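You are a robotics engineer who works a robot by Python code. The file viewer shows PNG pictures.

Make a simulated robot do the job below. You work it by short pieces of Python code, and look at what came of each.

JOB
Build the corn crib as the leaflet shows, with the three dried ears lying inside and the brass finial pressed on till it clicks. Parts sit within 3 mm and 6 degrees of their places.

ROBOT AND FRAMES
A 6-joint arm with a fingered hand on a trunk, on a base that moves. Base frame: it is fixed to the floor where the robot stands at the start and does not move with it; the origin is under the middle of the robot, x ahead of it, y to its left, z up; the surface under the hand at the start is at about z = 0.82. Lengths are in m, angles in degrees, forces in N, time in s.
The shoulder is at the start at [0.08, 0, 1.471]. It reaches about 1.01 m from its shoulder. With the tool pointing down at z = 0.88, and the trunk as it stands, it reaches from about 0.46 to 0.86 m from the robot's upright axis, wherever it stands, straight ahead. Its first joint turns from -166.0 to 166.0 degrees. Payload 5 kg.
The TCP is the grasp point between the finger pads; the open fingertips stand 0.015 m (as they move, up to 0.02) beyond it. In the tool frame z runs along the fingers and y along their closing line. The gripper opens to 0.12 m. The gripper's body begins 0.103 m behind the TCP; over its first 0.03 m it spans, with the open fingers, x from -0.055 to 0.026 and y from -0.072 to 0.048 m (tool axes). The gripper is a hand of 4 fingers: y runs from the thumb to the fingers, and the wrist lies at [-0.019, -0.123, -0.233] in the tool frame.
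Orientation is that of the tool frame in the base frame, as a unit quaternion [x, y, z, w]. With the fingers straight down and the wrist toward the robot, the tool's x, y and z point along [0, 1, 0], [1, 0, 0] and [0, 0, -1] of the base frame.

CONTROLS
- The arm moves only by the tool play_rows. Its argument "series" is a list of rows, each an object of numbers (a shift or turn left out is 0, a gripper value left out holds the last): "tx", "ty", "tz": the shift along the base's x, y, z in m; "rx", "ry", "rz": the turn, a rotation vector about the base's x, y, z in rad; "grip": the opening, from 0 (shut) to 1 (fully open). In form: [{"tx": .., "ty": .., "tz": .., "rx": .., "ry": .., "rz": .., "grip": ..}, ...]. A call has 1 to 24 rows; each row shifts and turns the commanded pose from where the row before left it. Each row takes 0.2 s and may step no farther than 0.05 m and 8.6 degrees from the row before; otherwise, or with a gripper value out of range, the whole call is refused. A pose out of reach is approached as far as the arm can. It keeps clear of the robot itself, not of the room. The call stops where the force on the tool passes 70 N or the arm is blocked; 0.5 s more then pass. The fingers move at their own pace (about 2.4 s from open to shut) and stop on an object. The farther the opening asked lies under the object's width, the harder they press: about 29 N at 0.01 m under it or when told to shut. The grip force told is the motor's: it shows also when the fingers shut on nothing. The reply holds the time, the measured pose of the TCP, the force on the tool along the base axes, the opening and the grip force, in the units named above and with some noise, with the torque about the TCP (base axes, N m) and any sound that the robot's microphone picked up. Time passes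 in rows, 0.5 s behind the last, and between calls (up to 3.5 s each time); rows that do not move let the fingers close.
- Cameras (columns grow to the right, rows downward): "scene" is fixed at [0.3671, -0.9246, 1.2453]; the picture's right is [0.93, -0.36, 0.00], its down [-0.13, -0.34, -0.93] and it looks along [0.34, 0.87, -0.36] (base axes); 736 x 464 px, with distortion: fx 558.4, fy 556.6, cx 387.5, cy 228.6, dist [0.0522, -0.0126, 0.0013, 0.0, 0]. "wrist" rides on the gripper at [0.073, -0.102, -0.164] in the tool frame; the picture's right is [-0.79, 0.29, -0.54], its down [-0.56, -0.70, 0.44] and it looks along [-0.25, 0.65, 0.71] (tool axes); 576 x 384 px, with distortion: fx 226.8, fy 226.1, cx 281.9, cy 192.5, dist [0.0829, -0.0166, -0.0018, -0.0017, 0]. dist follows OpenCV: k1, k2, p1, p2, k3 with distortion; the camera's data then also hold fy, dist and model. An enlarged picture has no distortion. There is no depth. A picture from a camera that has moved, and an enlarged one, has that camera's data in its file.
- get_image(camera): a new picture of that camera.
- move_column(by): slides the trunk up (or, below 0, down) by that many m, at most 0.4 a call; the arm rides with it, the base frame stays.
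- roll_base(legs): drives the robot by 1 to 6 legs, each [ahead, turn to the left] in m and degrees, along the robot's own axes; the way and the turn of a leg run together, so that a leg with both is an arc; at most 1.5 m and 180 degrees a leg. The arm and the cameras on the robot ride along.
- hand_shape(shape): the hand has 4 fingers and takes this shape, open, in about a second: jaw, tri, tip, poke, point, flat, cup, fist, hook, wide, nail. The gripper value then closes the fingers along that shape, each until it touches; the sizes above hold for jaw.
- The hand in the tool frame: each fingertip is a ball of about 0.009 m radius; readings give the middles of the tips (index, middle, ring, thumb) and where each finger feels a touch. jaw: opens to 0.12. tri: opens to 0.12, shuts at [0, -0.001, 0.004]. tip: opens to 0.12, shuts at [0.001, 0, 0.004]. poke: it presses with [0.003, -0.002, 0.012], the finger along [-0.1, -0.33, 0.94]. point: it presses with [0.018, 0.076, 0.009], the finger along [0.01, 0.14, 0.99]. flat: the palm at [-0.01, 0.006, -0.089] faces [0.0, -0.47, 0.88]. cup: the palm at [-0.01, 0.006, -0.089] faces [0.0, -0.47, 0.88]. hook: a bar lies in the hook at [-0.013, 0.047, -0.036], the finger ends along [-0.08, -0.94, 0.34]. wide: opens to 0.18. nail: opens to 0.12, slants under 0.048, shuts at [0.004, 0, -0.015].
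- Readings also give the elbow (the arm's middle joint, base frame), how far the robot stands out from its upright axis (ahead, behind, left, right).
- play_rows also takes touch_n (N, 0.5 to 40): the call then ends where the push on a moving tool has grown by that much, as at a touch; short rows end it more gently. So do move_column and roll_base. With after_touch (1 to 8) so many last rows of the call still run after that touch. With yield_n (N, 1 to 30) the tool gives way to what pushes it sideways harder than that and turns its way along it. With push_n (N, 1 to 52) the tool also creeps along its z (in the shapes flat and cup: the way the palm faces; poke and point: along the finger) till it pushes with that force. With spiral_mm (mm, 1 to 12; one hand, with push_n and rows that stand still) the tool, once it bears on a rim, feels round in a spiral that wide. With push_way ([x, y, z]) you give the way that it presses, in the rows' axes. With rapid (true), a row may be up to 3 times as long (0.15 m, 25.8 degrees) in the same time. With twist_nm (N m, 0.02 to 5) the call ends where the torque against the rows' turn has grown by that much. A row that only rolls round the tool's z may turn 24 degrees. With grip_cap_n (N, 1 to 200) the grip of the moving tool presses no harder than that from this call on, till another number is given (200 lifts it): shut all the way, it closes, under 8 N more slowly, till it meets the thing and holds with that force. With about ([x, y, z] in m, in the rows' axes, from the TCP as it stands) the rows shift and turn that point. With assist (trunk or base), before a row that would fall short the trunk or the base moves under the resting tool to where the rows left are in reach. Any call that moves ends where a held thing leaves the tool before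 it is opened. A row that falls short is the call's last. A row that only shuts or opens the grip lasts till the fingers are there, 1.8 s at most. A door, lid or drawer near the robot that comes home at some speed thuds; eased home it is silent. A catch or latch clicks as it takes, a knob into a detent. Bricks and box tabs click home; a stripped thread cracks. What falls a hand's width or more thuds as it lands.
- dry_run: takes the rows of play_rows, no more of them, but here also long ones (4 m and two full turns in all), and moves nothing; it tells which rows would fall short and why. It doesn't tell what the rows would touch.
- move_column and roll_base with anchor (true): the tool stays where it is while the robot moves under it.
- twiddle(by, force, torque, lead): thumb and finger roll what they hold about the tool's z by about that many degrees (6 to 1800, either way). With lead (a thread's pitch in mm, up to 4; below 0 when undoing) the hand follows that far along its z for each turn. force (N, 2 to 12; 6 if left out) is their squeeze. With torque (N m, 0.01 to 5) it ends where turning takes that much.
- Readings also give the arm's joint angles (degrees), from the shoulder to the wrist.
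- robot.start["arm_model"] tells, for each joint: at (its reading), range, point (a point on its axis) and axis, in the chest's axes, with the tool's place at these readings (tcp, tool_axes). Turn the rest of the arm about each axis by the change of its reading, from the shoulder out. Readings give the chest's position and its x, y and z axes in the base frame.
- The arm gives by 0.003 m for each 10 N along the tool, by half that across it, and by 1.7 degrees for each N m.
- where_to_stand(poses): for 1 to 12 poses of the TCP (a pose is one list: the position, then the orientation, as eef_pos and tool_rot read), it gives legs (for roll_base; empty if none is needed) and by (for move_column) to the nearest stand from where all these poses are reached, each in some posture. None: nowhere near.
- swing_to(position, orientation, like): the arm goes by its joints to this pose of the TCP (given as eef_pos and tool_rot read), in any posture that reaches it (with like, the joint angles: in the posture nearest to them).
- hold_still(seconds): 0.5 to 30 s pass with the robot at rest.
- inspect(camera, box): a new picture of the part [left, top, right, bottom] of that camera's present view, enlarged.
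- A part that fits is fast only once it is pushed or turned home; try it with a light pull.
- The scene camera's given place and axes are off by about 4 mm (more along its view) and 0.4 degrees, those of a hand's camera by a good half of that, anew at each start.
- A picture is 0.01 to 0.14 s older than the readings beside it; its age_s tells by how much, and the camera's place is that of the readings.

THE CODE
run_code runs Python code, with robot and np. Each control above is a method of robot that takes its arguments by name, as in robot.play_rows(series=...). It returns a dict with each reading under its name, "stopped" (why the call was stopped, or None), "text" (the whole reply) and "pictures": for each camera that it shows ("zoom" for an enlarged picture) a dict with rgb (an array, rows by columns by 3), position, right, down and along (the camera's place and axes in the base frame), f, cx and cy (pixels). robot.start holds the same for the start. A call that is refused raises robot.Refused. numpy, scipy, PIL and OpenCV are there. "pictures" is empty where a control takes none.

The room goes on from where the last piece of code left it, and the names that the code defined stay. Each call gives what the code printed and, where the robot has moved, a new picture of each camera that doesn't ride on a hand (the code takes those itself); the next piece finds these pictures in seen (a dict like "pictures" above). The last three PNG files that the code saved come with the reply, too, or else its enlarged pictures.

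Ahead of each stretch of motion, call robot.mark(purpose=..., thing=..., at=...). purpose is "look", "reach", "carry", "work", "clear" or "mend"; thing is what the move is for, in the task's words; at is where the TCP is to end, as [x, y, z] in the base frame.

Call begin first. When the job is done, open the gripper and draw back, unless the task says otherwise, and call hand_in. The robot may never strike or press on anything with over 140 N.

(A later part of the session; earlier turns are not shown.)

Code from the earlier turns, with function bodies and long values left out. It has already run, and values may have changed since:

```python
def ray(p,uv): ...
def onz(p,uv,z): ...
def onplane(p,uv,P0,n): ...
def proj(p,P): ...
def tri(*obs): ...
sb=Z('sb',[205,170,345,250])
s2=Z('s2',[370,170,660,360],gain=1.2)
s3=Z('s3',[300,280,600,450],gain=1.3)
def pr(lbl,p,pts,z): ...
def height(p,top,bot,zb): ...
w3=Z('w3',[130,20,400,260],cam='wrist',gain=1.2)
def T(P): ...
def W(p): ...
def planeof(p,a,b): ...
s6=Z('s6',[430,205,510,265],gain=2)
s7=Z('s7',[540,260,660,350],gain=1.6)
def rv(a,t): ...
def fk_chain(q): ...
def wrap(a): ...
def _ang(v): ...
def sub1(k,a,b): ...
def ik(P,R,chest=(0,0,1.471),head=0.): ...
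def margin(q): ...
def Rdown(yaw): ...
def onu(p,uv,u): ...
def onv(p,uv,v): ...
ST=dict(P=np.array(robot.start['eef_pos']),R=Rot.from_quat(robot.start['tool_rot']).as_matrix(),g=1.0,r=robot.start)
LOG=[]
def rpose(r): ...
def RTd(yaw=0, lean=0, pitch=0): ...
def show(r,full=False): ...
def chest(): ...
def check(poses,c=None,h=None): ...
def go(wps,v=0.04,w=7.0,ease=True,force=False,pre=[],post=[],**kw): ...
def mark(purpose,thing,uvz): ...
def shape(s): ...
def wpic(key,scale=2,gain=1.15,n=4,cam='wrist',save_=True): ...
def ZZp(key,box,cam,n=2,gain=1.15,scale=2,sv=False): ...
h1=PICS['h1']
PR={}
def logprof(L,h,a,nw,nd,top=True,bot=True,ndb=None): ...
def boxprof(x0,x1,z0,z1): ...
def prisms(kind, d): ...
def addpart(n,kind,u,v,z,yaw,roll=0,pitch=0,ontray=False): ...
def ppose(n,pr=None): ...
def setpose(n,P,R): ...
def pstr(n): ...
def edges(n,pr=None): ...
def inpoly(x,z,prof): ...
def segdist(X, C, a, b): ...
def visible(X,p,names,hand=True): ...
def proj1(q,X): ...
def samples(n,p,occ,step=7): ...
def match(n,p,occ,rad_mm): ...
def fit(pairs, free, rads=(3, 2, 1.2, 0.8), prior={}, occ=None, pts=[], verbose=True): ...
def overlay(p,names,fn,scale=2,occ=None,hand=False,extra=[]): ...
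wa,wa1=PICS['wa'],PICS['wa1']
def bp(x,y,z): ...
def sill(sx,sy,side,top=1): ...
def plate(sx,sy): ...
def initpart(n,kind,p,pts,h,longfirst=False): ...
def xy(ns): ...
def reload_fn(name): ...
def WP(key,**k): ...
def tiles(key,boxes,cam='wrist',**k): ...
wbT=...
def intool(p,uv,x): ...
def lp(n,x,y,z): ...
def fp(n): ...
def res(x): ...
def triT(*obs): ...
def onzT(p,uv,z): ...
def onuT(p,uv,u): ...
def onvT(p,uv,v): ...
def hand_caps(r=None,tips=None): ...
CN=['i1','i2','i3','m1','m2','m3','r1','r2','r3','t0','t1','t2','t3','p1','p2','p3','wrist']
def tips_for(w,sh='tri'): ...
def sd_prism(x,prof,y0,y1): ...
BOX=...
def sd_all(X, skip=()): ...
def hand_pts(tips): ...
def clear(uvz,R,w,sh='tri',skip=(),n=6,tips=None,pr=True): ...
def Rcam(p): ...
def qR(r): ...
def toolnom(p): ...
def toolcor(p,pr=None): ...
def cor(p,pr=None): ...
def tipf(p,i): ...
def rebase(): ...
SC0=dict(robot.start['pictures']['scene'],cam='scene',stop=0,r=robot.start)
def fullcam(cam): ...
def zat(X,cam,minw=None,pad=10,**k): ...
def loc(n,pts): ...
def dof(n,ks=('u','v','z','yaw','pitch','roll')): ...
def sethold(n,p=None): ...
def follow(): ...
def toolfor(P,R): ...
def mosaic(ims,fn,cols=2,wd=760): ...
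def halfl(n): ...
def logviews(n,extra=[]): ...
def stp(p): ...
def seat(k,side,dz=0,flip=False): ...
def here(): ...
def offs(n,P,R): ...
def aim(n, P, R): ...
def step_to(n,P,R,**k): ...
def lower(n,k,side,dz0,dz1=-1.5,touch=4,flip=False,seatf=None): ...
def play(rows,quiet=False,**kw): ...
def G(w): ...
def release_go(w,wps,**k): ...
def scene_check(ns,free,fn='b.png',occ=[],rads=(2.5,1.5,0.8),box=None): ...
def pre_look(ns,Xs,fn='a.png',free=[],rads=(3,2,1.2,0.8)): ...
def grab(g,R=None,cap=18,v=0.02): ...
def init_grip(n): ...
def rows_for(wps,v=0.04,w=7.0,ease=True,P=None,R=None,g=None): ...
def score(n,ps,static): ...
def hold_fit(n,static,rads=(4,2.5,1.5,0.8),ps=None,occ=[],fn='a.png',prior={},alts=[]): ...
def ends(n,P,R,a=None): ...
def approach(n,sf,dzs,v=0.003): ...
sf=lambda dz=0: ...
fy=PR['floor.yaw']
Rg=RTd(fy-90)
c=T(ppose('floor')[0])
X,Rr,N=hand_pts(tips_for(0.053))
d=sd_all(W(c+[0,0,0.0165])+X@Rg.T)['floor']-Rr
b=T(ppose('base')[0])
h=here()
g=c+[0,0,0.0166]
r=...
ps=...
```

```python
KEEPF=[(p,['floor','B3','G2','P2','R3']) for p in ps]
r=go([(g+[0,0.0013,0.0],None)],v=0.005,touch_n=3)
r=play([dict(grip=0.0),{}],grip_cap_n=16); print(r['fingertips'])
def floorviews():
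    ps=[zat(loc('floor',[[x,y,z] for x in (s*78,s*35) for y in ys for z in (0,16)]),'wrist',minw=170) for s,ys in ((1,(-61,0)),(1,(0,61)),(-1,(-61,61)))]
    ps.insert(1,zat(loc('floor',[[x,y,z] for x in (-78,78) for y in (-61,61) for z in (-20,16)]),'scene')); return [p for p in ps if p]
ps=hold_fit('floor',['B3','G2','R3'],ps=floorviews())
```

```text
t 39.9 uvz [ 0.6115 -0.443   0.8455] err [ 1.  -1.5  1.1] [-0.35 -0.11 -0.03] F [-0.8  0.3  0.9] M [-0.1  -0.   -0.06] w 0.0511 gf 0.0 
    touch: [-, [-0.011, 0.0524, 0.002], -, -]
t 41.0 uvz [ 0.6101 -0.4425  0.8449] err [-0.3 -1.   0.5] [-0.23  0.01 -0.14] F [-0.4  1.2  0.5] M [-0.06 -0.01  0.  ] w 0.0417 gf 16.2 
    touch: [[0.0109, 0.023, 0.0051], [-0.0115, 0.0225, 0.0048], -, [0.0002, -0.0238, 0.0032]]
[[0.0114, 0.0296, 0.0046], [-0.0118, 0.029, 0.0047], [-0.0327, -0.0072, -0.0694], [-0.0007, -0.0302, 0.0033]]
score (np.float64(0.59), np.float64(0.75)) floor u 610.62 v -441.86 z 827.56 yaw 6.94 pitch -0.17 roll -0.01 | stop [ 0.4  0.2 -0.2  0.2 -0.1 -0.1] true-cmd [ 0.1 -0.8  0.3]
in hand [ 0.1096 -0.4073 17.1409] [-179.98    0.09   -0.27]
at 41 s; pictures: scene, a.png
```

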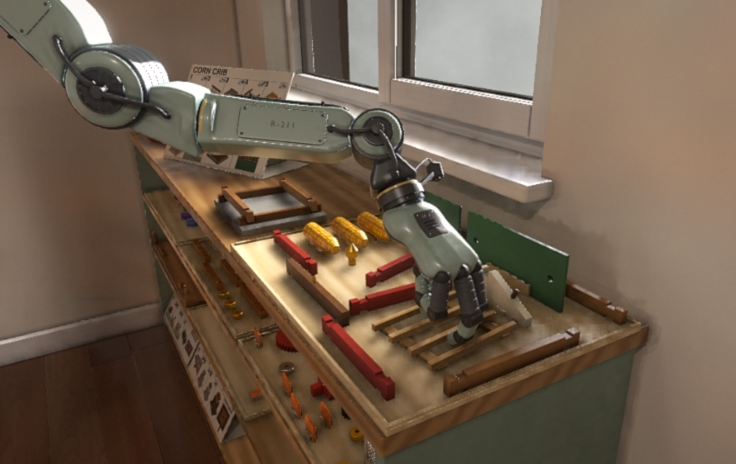

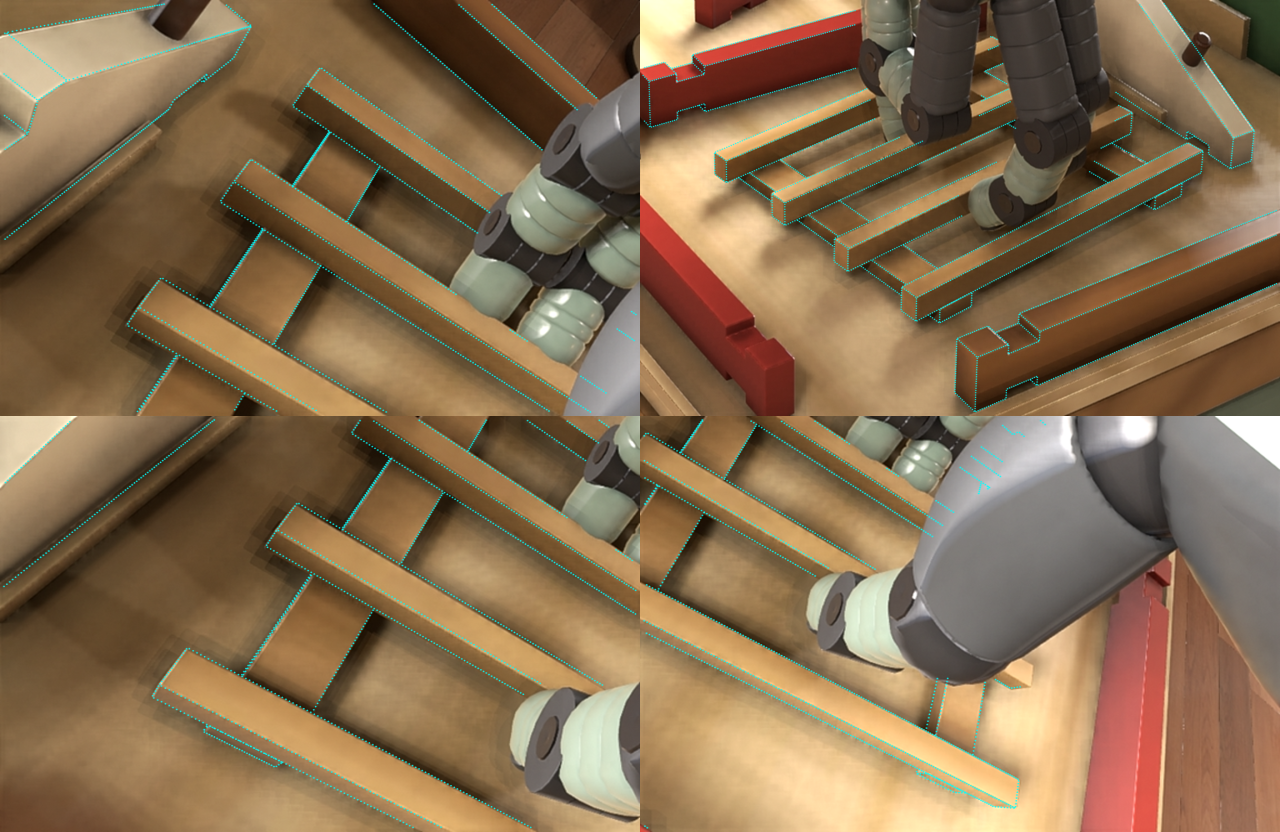

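```python
def fseat(dz=0):
    P,R=ppose('base'); return P+[0,0,dz/1000],R@rv([0,0,1],np.pi/2)
tp,tR=toolfor(*fseat(35)); mark('carry','slatted floor',toolfor(*fseat())[0]); h=here()
r=go([(h+[0,0,0.012],None,None,0.008),(h+[-0.003,0.01,0.065],None,None,0.025),(h+[-0.01,0.07,0.085],None),(tp+[0,-0.06,0.035],tR),(tp+[0,0,0.014],tR,None,0.025),(tp,tR,None,0.007)],v=0.04,w=6.5)
follow(); ps=hold_fit('floor',['base','B1','B2'],ps=floorviews()); ends('floor',*fseat());
```

```text
t 46.3 uvz [0.5786 0.1667 0.8884] err [-0.7 -0.6 -1.5] [-0.   -0.06  0.11] F [ 0.1  0.6 -0.7] M [-0.03 -0.01  0.  ] w 0.0413 gf 15.9 
    touch: [[0.0118, 0.0217, 0.0047], [-0.0126, 0.0231, 0.005], -, [-0.001, -0.0239, 0.0028]]
score (np.float64(0.61), np.float64(0.68)) floor u 580.97 v 167.12 z 871.26 yaw 89.43 pitch -0.43 roll 0.01 | stop [ 2.7  0.5 -0.1  0.1  0.1  0. ] true-cmd [ 2.  -0.1 -1.6]
in hand [-0.0911 -0.3477 17.0362] [-179.99    0.41   -1.  ]
ends off [ 3.22 -0.28 32.94] [ 0.79 -0.24 34.11] roll 0.0
at 46 s; pictures: scene, a.png
```

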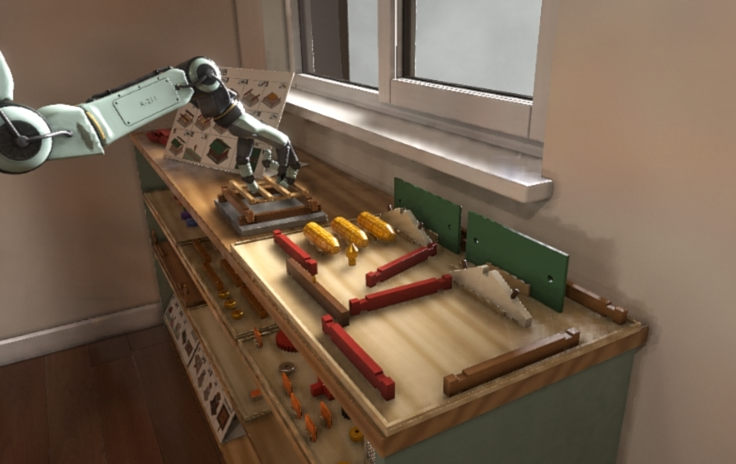

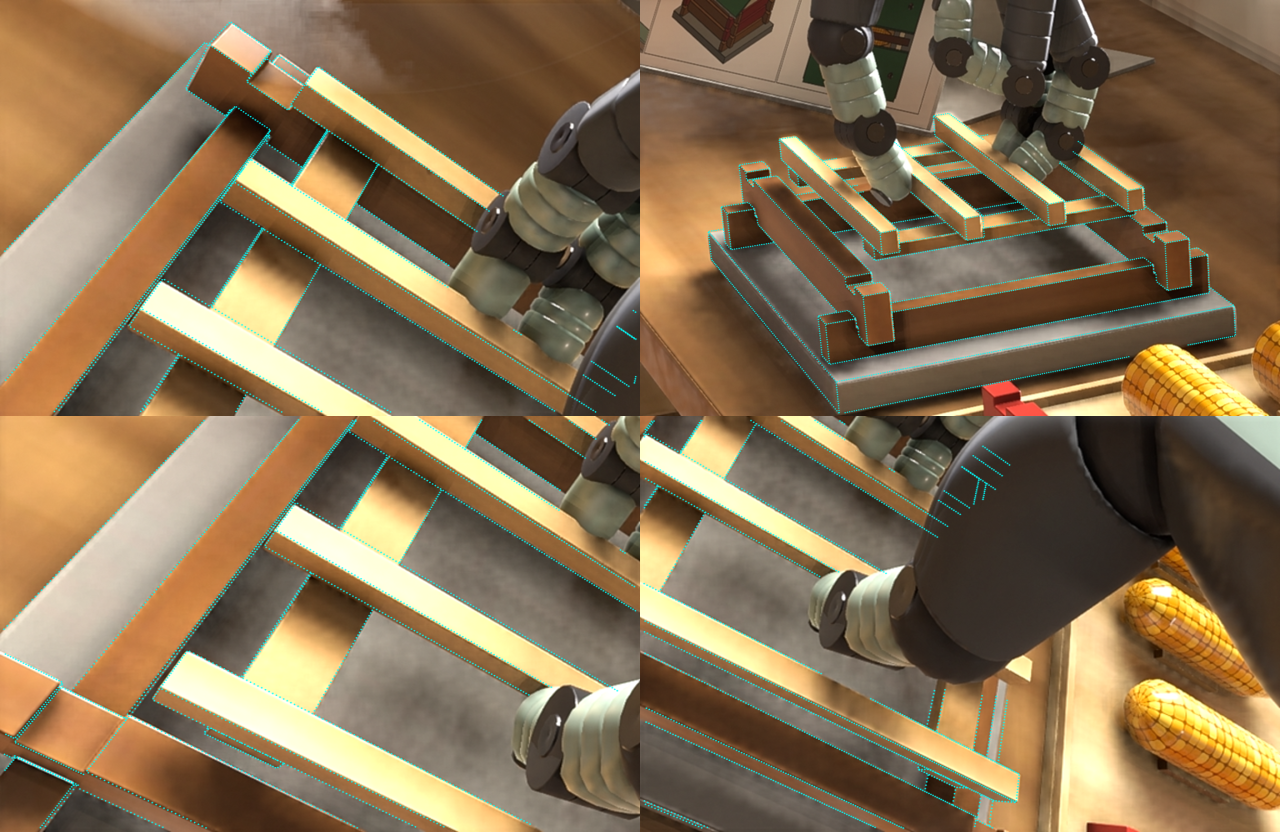

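```python
def fseat(dz=0):
    P,R=ppose('base'); return P+W([-0.0002,0,dz/1000]),R@rv([0,0,1],np.pi/2)
approach('floor',fseat,[33.2,32.5],v=0.002)
ps=hold_fit('floor',['base','B1','B2'],ps=floorviews(),rads=(2.5,1.5,0.8),fn=None); e=ends('floor',*fseat())
if abs(e[:,:2]).max()<1.6:
    a=aim('floor',*fseat(32)); b=aim('floor',*fseat(20)); c2=aim('floor',*fseat(1.0))
    r=go([a+(None,0.002),b+(None,0.003),c2+(None,0.004)],ease=False,touch_n=2.5); follow()
    ps=hold_fit('floor',['base','B1','B2'],ps=floorviews()); e=ends('floor',*fseat())
```

```text
t 47.2 uvz [0.5772 0.168  0.888 ] err [-0.   0.3 -0.8] [-0.02  0.32  0.27] F [-0.2 -0.4  0.3] M [-0.02  0.02  0.03] w 0.0403 gf 15.9 
    touch: [[0.0127, 0.0221, 0.0046], [-0.0126, 0.0229, 0.0048], -, [0.0003, -0.0246, 0.0032]]
score (np.float64(0.59), np.float64(0.72)) floor u 579.02 v 167.89 z 870.55 yaw 88.01 pitch -0.06 roll 0.00 | stop [ 2.4 -0.2 -0.2  0.1  0.1  0. ] true-cmd [ 2.4  0.1 -1. ]
in hand [ 0.2097 -0.4415 17.2736] [179.74   0.52  -0.44]
ends off [-0.45  0.53 32.74] [ 0.97  0.49 32.91] roll 0.0
t 49.6 uvz [0.5771 0.1669 0.856 ] err [ 0.2 -0.2 -1. ] [-0.05  0.25  0.23] F [-0.  -0.1 -0.3] M [-0.03  0.   -0.01] w 0.0403 gf 16.8 
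    touch: [[0.0122, 0.0222, 0.0057], [-0.013, 0.0229, 0.0049], -, [-0.0002, -0.0246, 0.0027]]
score (np.float64(0.62), np.float64(0.53)) floor u 579.15 v 167.38 z 839.02 yaw 88.57 pitch 0.00 roll -0.68 | stop [ 2.5  0.4  0.2  0.1  0.1 -0.1] true-cmd [ 2.6  0.2 -0.9]
in hand [ 0.1122 -0.2778 17.1303] [178.99   0.45  -0.51]
ends off [0.44 0.   1.3 ] [0.33 0.01 1.29] roll -0.7
at 50 s; pictures: scene, a.png
```

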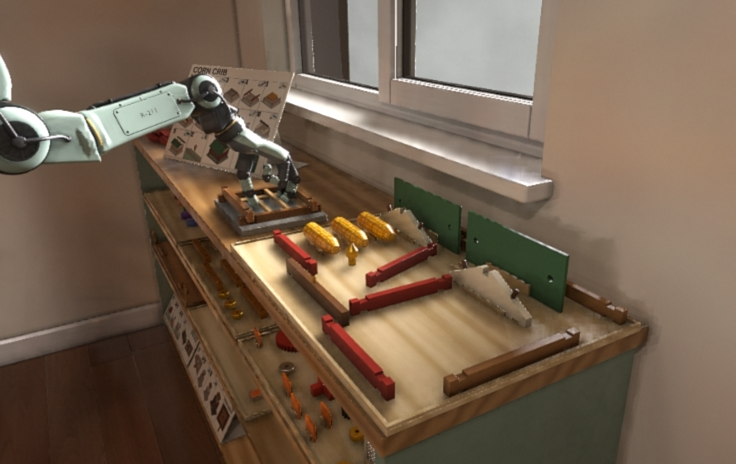

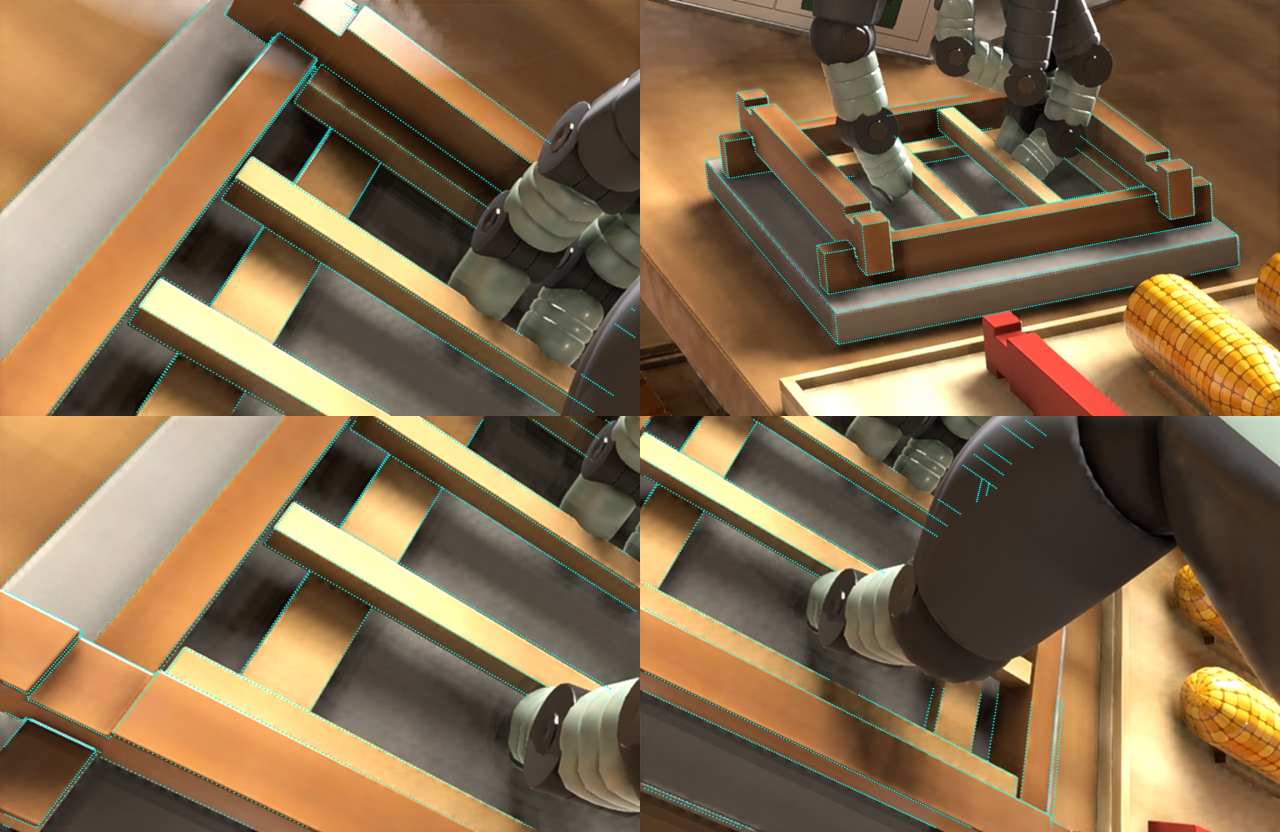

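```python
SC2=dict(SC0,scale=2)
print('leaflet br',triT((wa,(176,285)),(sb,(598,140))),'tr',triT((w3,(238,45)),(h1,(1048,340))),'foot',triT((wa,(246,117)),(SC2,(616,328))))
print('bl',onzT(SC2,(328,315),824), 'tl ray',[onzT(h1,(240,280),z) for z in (1060,1075,1090)])
def reach(uvz,R,c=None,h=None):
    if c is None: c,h=chest()
    s=ik(W(uvz),R,c,h); return (int(margin(s[0])),np.round(s[0][[0,1,3,4,5,6]]).astype(int).tolist()) if s else None
for cz in (1.471,1.52,1.56):
    cc=(0,0,cz); print(cz)
    for nm,p_,yw in [('near',[0.577,0.082,0.88],-91.5),('nearhi',[0.577,0.03,0.93],-91.5),('far',[0.581,0.252,0.88],-91.5),('farhi',[0.581,0.252,0.92],-91.5),('far+',[0.581,0.252,0.92],88.5),('near+',[0.577,0.082,0.92],88.5),('R2',[0.672,-0.242,0.846],-72.3),('R3',[0.612,-0.334,0.846],-91.8),('ear3',[0.715,-0.075,0.85],0)]:
        print('  ',nm,reach(p_,RTd(yw),cc,0))
```

```text
leaflet br (array([656.1, 436.1, 820.5]), [0.3, 0.3]) tr (array([ 791.6,  499.7, 1083.9]), [1.1, 1.1]) foot (array([821.7, 512.7, 825.4]), [0.9, 0.9])
bl [479.8 813.1 824. ] tl ray [array([ 678.3, 1174.1, 1060. ]), array([ 639.2,  996.4, 1075. ]), array([ 600. ,  818.7, 1090. ])]
1.471
   near (3, [-34, 22, 76, -36, -111, 107])
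   nearhi (0, [-29, 20, 87, -39, -116, 96])
   far (6, [-48, 39, 46, -29, -109, 126])
   farhi (0, [-48, 38, 55, -31, -115, 122])
   far+ (24, [-25, 23, 80, 35, -91, -69])
   near+ (12, [-6, 20, 85, 38, -103, -82])
   R2 (42, [3, 26, 64, -33, -72, 65])
   R3 (37, [11, 26, 63, -36, -78, 75])
   ear3 (58, [-1, 20, 73, 6, -57, -11])
1.52
   near (10, [-34, 22, 67, -34, -104, 112])
   nearhi (5, [-29, 19, 80, -37, -110, 101])
   far (17, [-48, 44, 28, -28, -97, 133])
   farhi (8, [-48, 40, 44, -29, -107, 127])
   far+ (30, [-25, 23, 72, 35, -84, -73])
   near+ (18, [-6, 20, 77, 37, -97, -87])
   R2 (50, [3, 27, 52, -35, -64, 71])
   R3 (44, [11, 28, 51, -37, -70, 81])
   ear3 (60, [-1, 22, 63, 7, -48, -12])
1.56
   near (17, [-34, 24, 57, -33, -98, 116])
   nearhi (10, [-29, 19, 73, -36, -104, 105])
   far None
   farhi (17, [-48, 44, 28, -28, -97, 133])
   far+ (36, [-25, 24, 64, 36, -78, -78])
   near+ (23, [-6, 20, 70, 37, -91, -91])
   R2 (36, [3, 31, 39, -39, -56, 78])
   R3 (34, [11, 32, 37, -40, -62, 88])
   ear3 (50, [-1, 24, 52, 8, -40, -14])
at 50 s; pictures: none, as the robot has not moved
```

```python
BOX['leaflet']=(600,830,430,850,820,1110)
h=here(); mark('clear','slatted floor',h+[0,0,0.05])
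r=play([G(0.050)]); 
def column(by,**k):
    r=robot.move_column(by=by,**k); ST['r']=r; LOG.append(r)
    if not k.get('anchor'): ST['P']=ST['P']+[0,0,by]
    show(r); print(r['chest position']); return r
r=column(0.05); setpose('floor',*fseat())
def loggrip(n,yaw,along=0,dz=-2.2,off=1.2):
    P,R=ppose(n); Rg=RTd(PR[n+'.yaw']+yaw); top=PR['hr'] if n=='ridge' else PR['h']
    return T(P+R@np.array([along,0,top+dz])/1000+Rg[:,1]*off/1000),Rg
g,Rg=loggrip('R2',-90); clear(g,Rg,0.026); mark('reach','first red log',g); h=here()
r=go([(h+[0.01,-0.06,0.015],None,0.04),(g+[-0.005,0.05,0.07],Rg,0.026),(g+[0,0,0.05],Rg,None,0.02)],v=0.045,w=7.5)
WP('wf'); scene_check(['floor','B1','B2','base'],xy(['floor'])); ends('floor',*fseat());
```

```text
t 50.8 uvz [0.5771 0.1669 0.8562] err [ 0.2 -0.2 -0.8] [0.02 0.16 0.23] F [ 0.2 -0.  -0.2] M [ 0.02 -0.04 -0.02] w 0.0499 gf 0.1 
    touch: [-, [-0.0114, 0.0616, -0.0111], -, -]
t 52.0 uvz [0.5787 0.1686 0.9038] err [ 1.8  1.4 -3.2] [-0.05  0.25  0.23] F [-0.1 -0.5  0.3] M [-0.02 -0.05  0.02] w 0.0503 gf 0.0 
[-0.0001, 0.0007, 1.522]
[ 672.6 -243.5  847.1] [(5.0, 'R2', 't3'), (5.4, 'trayf', 'i3'), (9.4, 'table', 'i3'), (33.1, 'R3', 'm2'), (37.2, 'G2', 'i2'), (41.4, 'finial', 't2')]
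t 55.5 uvz [ 0.6732 -0.2427  0.8952] err [ 0.5  0.7 -1.9] [0.22 0.13 0.13] F [ 0.6 -0.   0.4] M [0.   0.02 0.02] w 0.0265 gf 0.1 
fit n=946 med|res| 0.19 mm floor.u=578.45(0.11) floor.v=167.01(0.37) floor.yaw=88.72(0.12)
ends off [-0.06 -0.37  0.  ] [-0.56 -0.36  0.  ] roll 0.0
at 56 s; pictures: scene, wf.png, b.png
```

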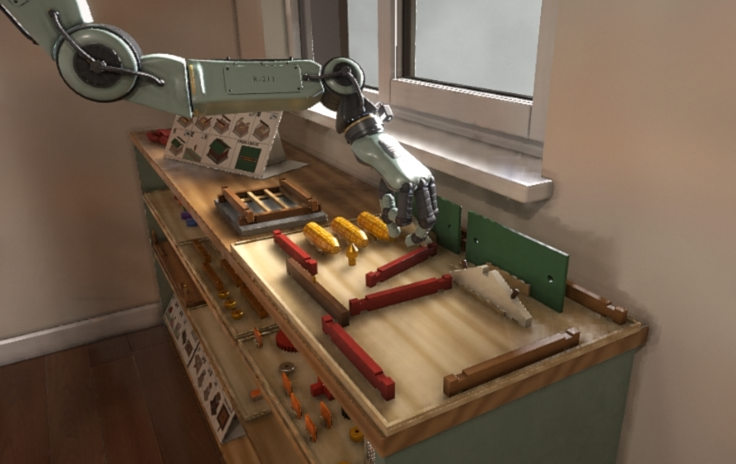

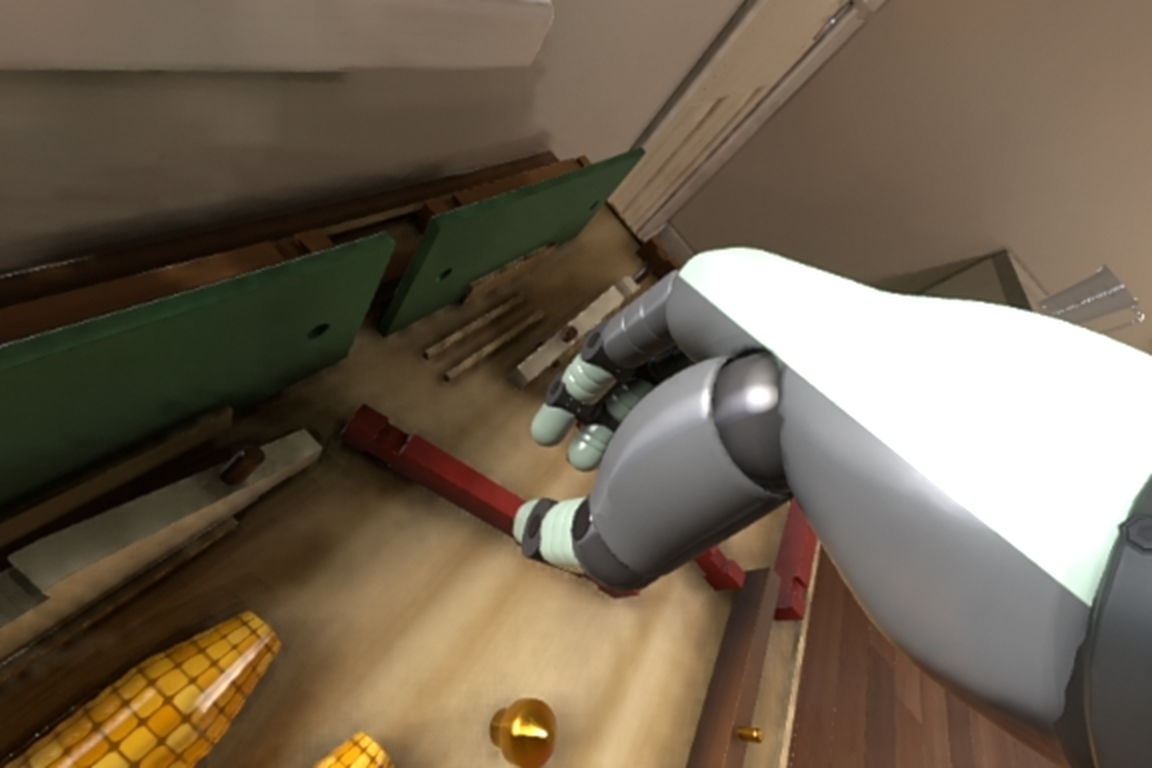

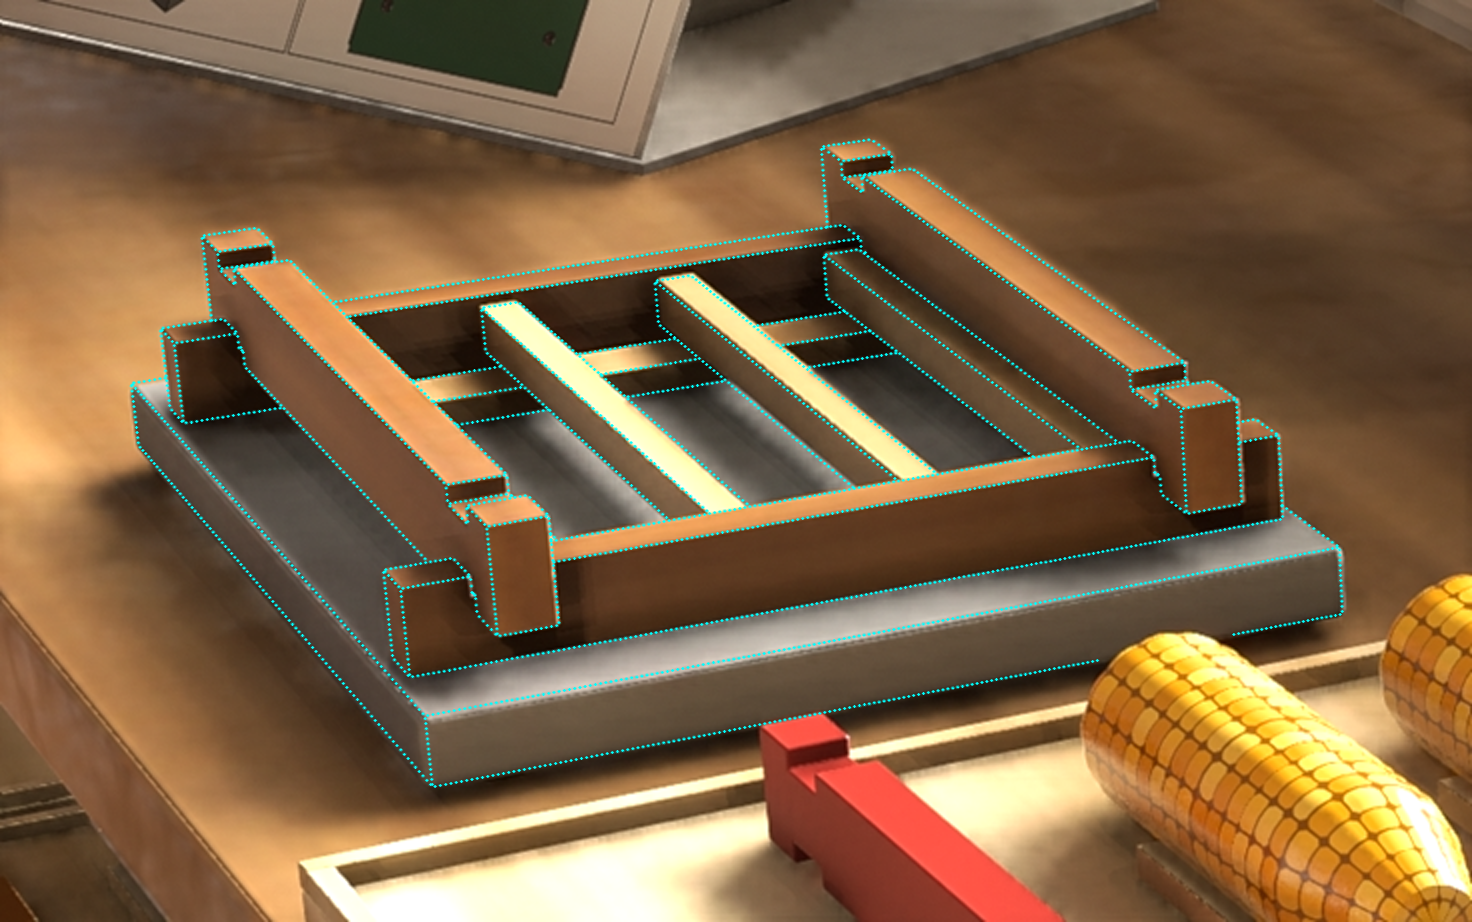

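```python
pa=ZZp('bk1',[0,90,190,215],'wrist',gain=2.6,n=4); pb=ZZp('bk2',[140,55,330,180],'wrist',gain=2.4,n=4); pc=ZZp('bk3',[100,0,330,153],'wrist',gain=1.8,n=3)
ps=pre_look(['R2','G1','G2','P1','P2','R3','ridge'],[loc('R2',[[88,0,0],[20,0,20]]),loc('G1',[[-88,0,0],[0,0,54]]),loc('G2',[[-88,0,0],[88,0,0],[0,0,54]]),loc('ridge',[[-105,0,0],[0,0,24]])],fn=None)
overlay(pa,['B6','B5','P1'],'a.png'); overlay(pb,['B4','B5','B6','P1','P2'],'b.png'); overlay(pc,[],'c.png',extra=[W([0.8325,-0.354,0.9515]),W([0.833,-0.353,0.980]),W([0.89,-0.352,0.98]),W([0.872,-0.571,0.8235])]);
```

```text
fit n=1047 med|res| 0.14 mm 
   stop [ 0.73  0.29  0.32 -0.02  0.05 -0.08] true-cmd [ 1.27  1.01 -1.63] [0.21 0.09 0.02]
Traceback (most recent call last):
  File "code48", line 2, in <module>
    ps=pre_look(['R2','G1','G2','P1','P2','R3','ridge'],[loc('R2',[[88,0,0],[20,0,20]]),loc('G1',[[-88,0,0],[0,0,54]]),loc('G2',[[-88,0,0],[88,0,0],[0,0,54]]),loc('ridge',[[-105,0,0],[0,0,24]])],fn=None)
  File "code36", line 17, in pre_look
    print('   stop',np.round([PR[k] for k in sk],2),'true-cmd',np.round(T(P-ST['P'])*1000,2),np.round(np.degrees(T(Rot.from_matrix(R@ST['R'].T).as_rotvec())),2)); mosaic([overlay(p,ns,None) for p in ps],fn); return ps
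                                                                                                                                                                   ~~~~~~^^^^^^^^^^^^^^^^^^^^^^^^^^^^^^^^^^^^^
  File "code28", line 29, in mosaic
    Image.fromarray(np.vstack([np.hstack(ims[i:i+cols]) for i in range(0,len(ims),cols)])).save(fn)
    ~~~~~~~~~~~~~~~~~~~~~~~~~~~~~~~~~~~~~~~~~~~~~~~~~~~~~~~~~~~~~~~~~~~~~~~~~~~~~~~~~~~~~~~~~~~^^^^
ValueError: unknown file extension:
at 56 s; pictures: 449_zoom.png, 450_zoom.png, 451_zoom.png
```

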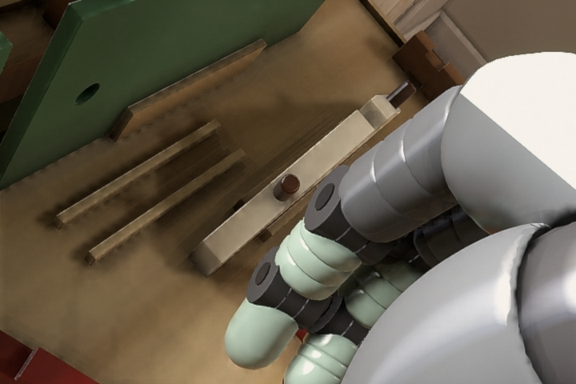

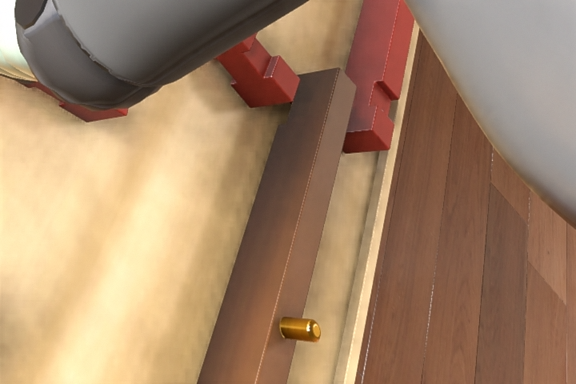

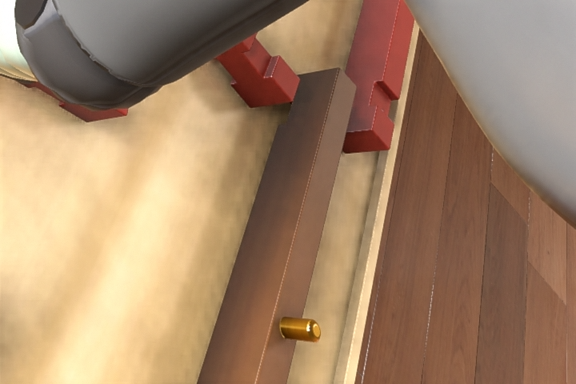

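```python
_mosaic=mosaic
def mosaic(ims,fn,cols=2,wd=700):
    if fn: _mosaic(ims,fn,cols,wd)
overlay(pa,['B6','B5','P1'],'a.png'); overlay(pb,['B4','B5','B6','P1','P2'],'b.png'); overlay(pc,[],'c.png',extra=[W([0.8325,-0.354,0.9515]),W([0.833,-0.353,0.980]),W([0.89,-0.352,0.98]),W([0.872,-0.571,0.8235])]);
```

```text
at 56 s; pictures: a.png, b.png, c.png
```

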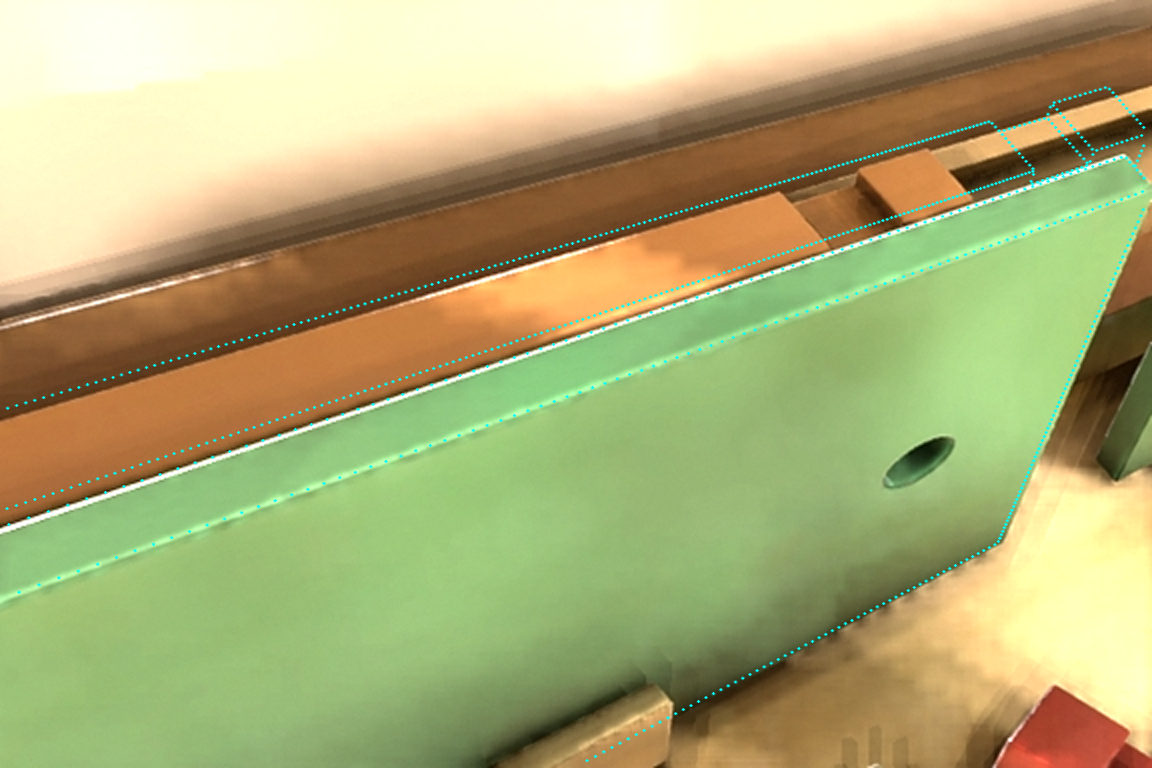

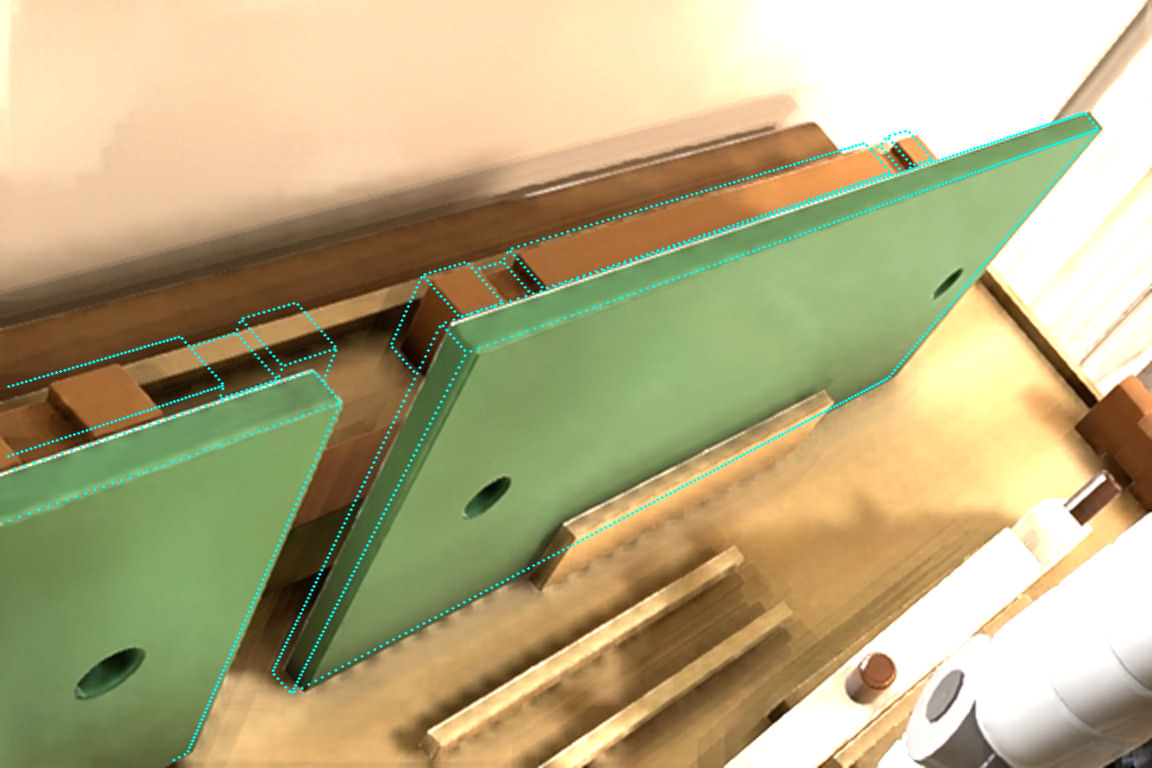

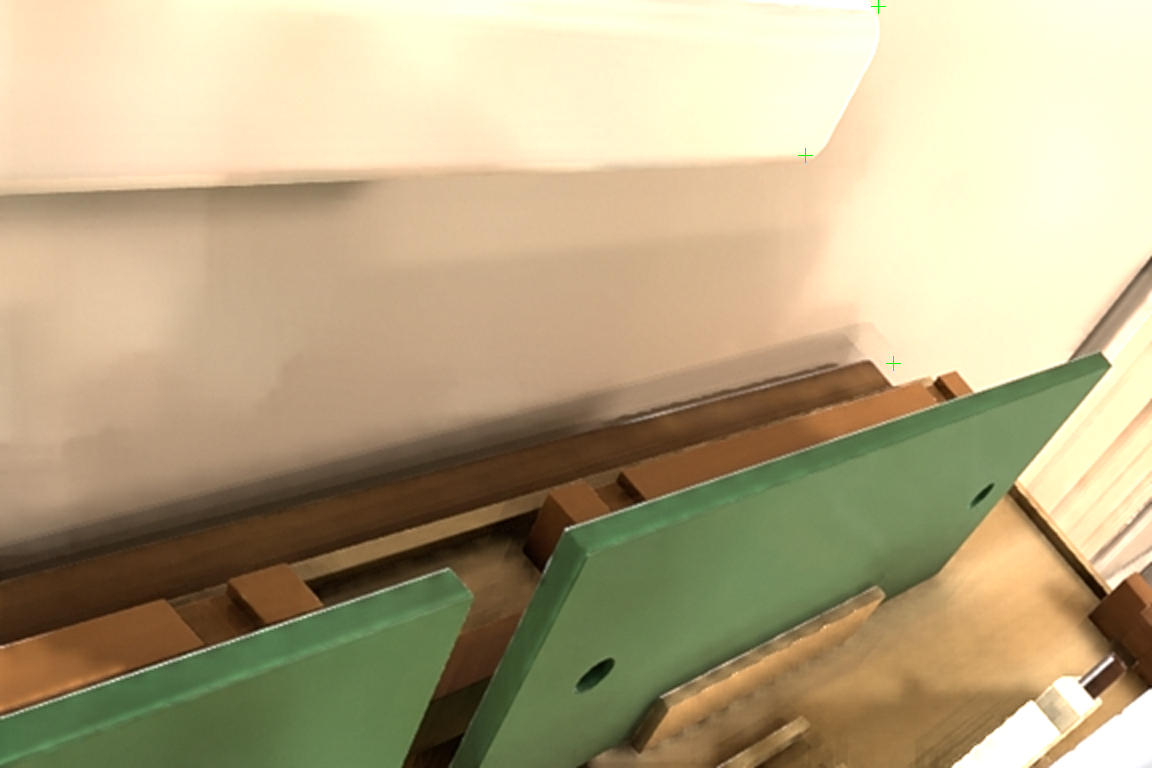

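```python
zt=PR['ztray']
print('B6',[onzT(pa,uv,zt+21.5) for uv in [(928,150),(857,171),(781,193),(0,420)]])
print('B5',[onzT(pb,uv,zt+21.5) for uv in [(295,527),(352,508),(330,448),(383,428)]])
print('table',[onzT(pc,uv,823.5) for uv in [(868,361),(0,580),(400,475)]])
print('rim',[onzT(pc,uv,zt+7) for uv in [(295,562),(305,580),(545,490),(545,507)]])
PR.update({'B6.v':onzT(pa,(928,150),zt+21.5)[1]+105,'B6.u':841.,'B5.v':-309.5,'B4.u':840.3,'B4.v':-447})
PR['P2.v']-=1.5
fit([(pa,['B6','P1']),(pb,['B4','B5','B6','P1','P2']),(s6,['B5','B6','P1','P2']),(s7,['B4','P2']),(s2,['P1','P2']),(wbT[5],['P1'])],xy(['B4','B6','P1','P2'])+['B5.u','B5.v','bl','bt'],rads=(3,2,1.2,0.8),occ=['G1','G2','R2'])
overlay(pb,['B4','B5','B6','P1','P2'],'b.png'); overlay(s6,['B4','B5','B6','P1','P2'],'c.png');
```

```text
B6 [array([ 847.1, -269.2,  849.3]), array([ 847.2, -255.9,  849.3]), array([ 847.3, -242.8,  849.3]), array([ 847.9, -150.1,  849.3])]
B5 [array([ 807.6, -274.1,  849.3]), array([ 806.6, -286.5,  849.3]), array([ 819. , -292.1,  849.3]), array([ 818.8, -305.2,  849.3])]
table [array([ 875.9, -556.8,  823.5]), array([ 878.3, -233.3,  823.5]), array([ 878.7, -332.6,  823.5])]
rim [array([ 856.4, -281.6,  834.8]), array([ 851.6, -280.3,  834.8]), array([ 855.7, -357.9,  834.8]), array([ 851. , -353.6,  834.8])]
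fit n=1959 med|res| 0.13 mm B4.u=839.97(0.09) B4.v=-447.30(0.09) B4.yaw=89.41(0.06) B6.u=842.08(0.14) B6.v=-164.35(0.09) B6.yaw=89.78(0.12) P1.u=791.33(0.12) P1.v=-131.67(0.10) P1.yaw=89.68(0.08) P2.u=790.23(0.08) P2.v=-375.70(0.10) P2.yaw=89.79(0.05) B5.u=813.60(0.11) B5.v=-310.56(0.21) bl=219.92(0.17) bt=5.75(0.08)
at 56 s; pictures: b.png, c.png
```

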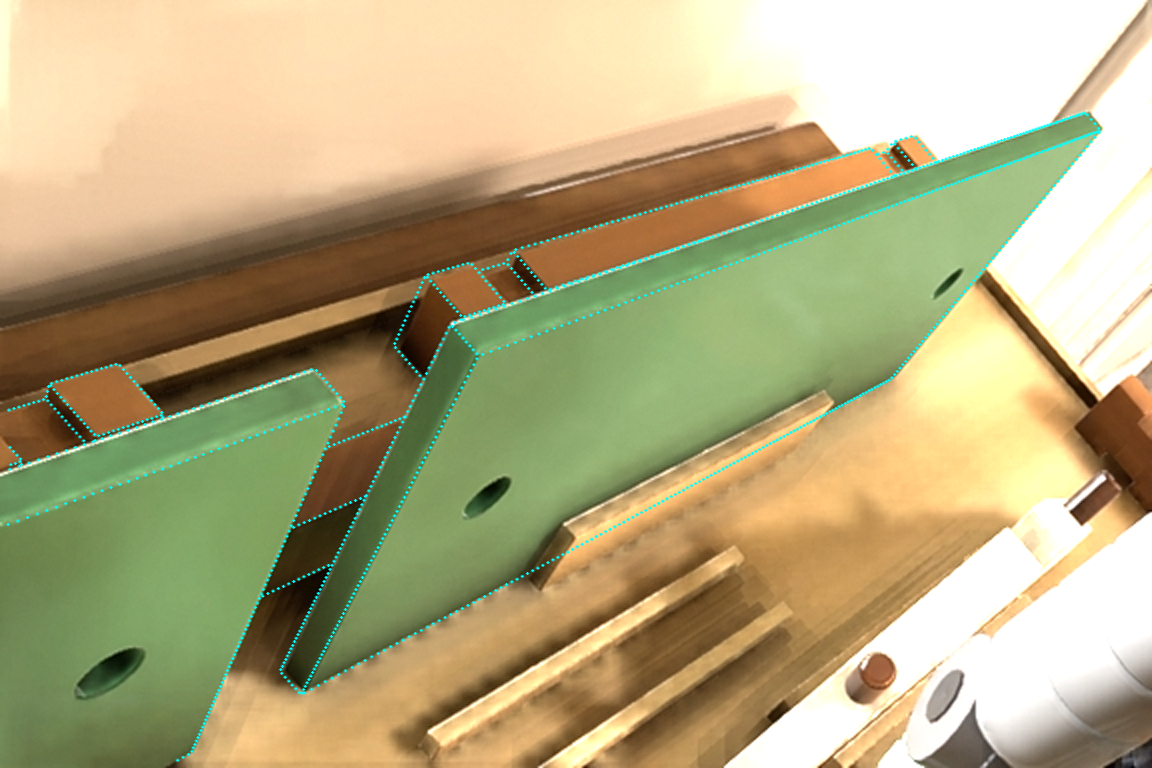

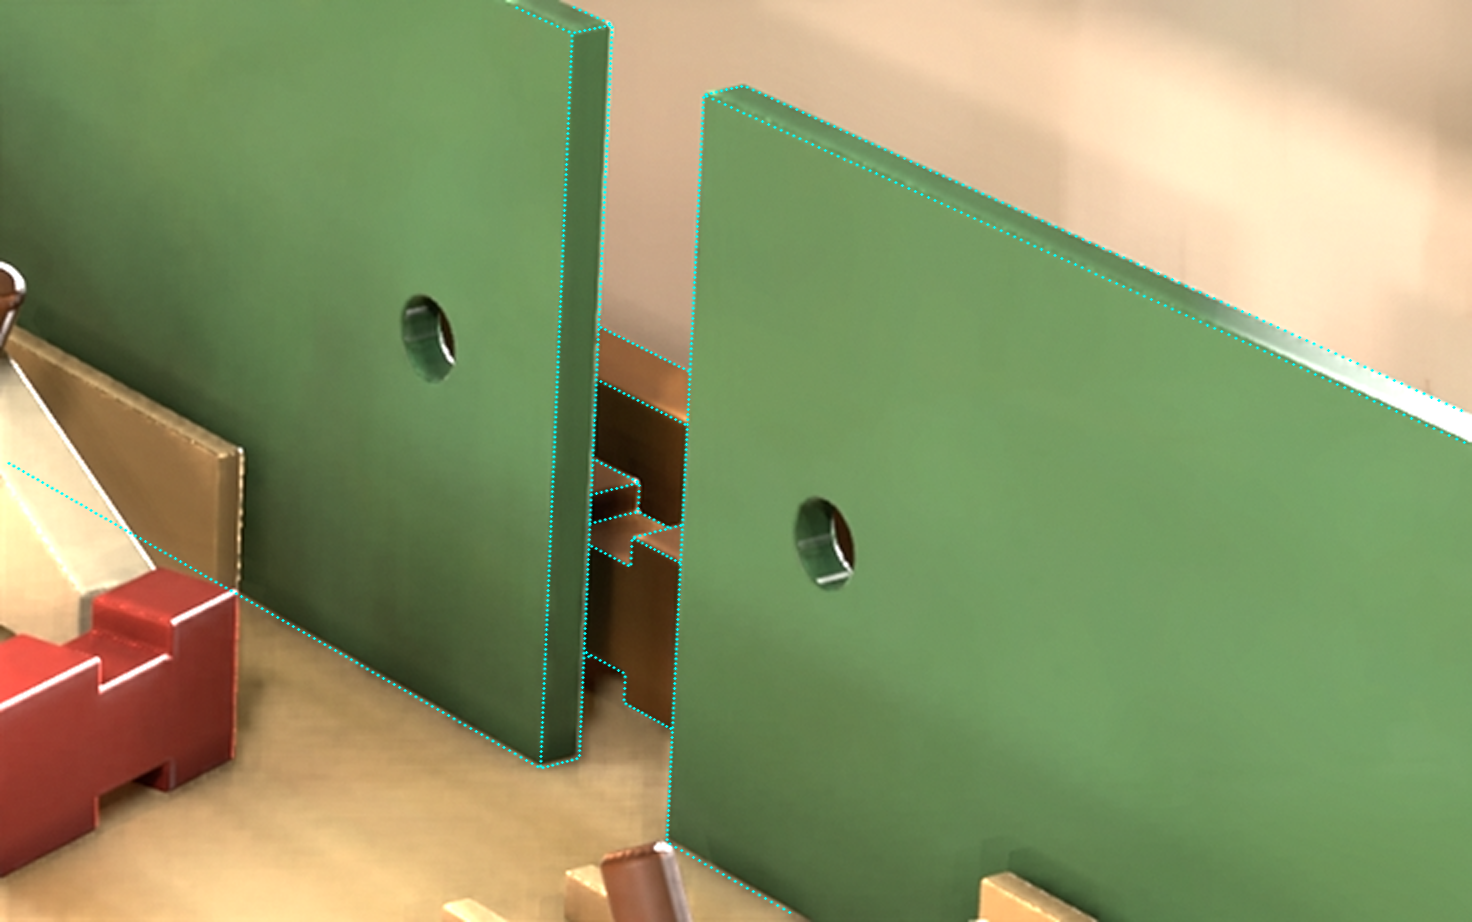

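```python
BOX['table']=(441,878,-571,1100,0,823.5)
r=go([(g+[0,0,0.012],None,None,0.02),(g+[-0.0005,-0.0005,0.0012],None,None,0.008)],post=[dict(grip=0.0),{}],grip_cap_n=18); print(r['fingertips'])
init_grip('R2'); ps=hold_fit('R2',['G1','G2','R3','P1','P2'])
```

```text
t 58.3 uvz [ 0.6739 -0.2438  0.848 ] err [ 1.8  0.2 -0.3] [0.22 0.13 0.13] F [-0.5 -0.   0.4] M [ 0.    0.03 -0.04] w 0.0082 gf 17.4 
    touch: [[0.0112, 0.006, 0.0041], [-0.0116, 0.0052, 0.0042], -, [-0.0001, -0.0055, 0.0038]]
[[0.0104, 0.0116, 0.0049], [-0.0107, 0.0121, 0.0037], [-0.0332, -0.0081, -0.0704], [-0.0007, -0.0129, 0.0029]]
pushed 1.3
score (np.float64(0.95), np.float64(0.93)) R2 u 672.43 v -243.45 z 828.30 yaw 17.23 pitch -0.09 roll 2.11 | stop [-0.1  0.2 -0.6  0.  -0.  -0.1] true-cmd [ 1.6  0.4 -1. ]
in hand [-1.2373 -0.4267 19.0612] [-178.09    0.09    0.49]
at 58 s; pictures: scene, a.png
```

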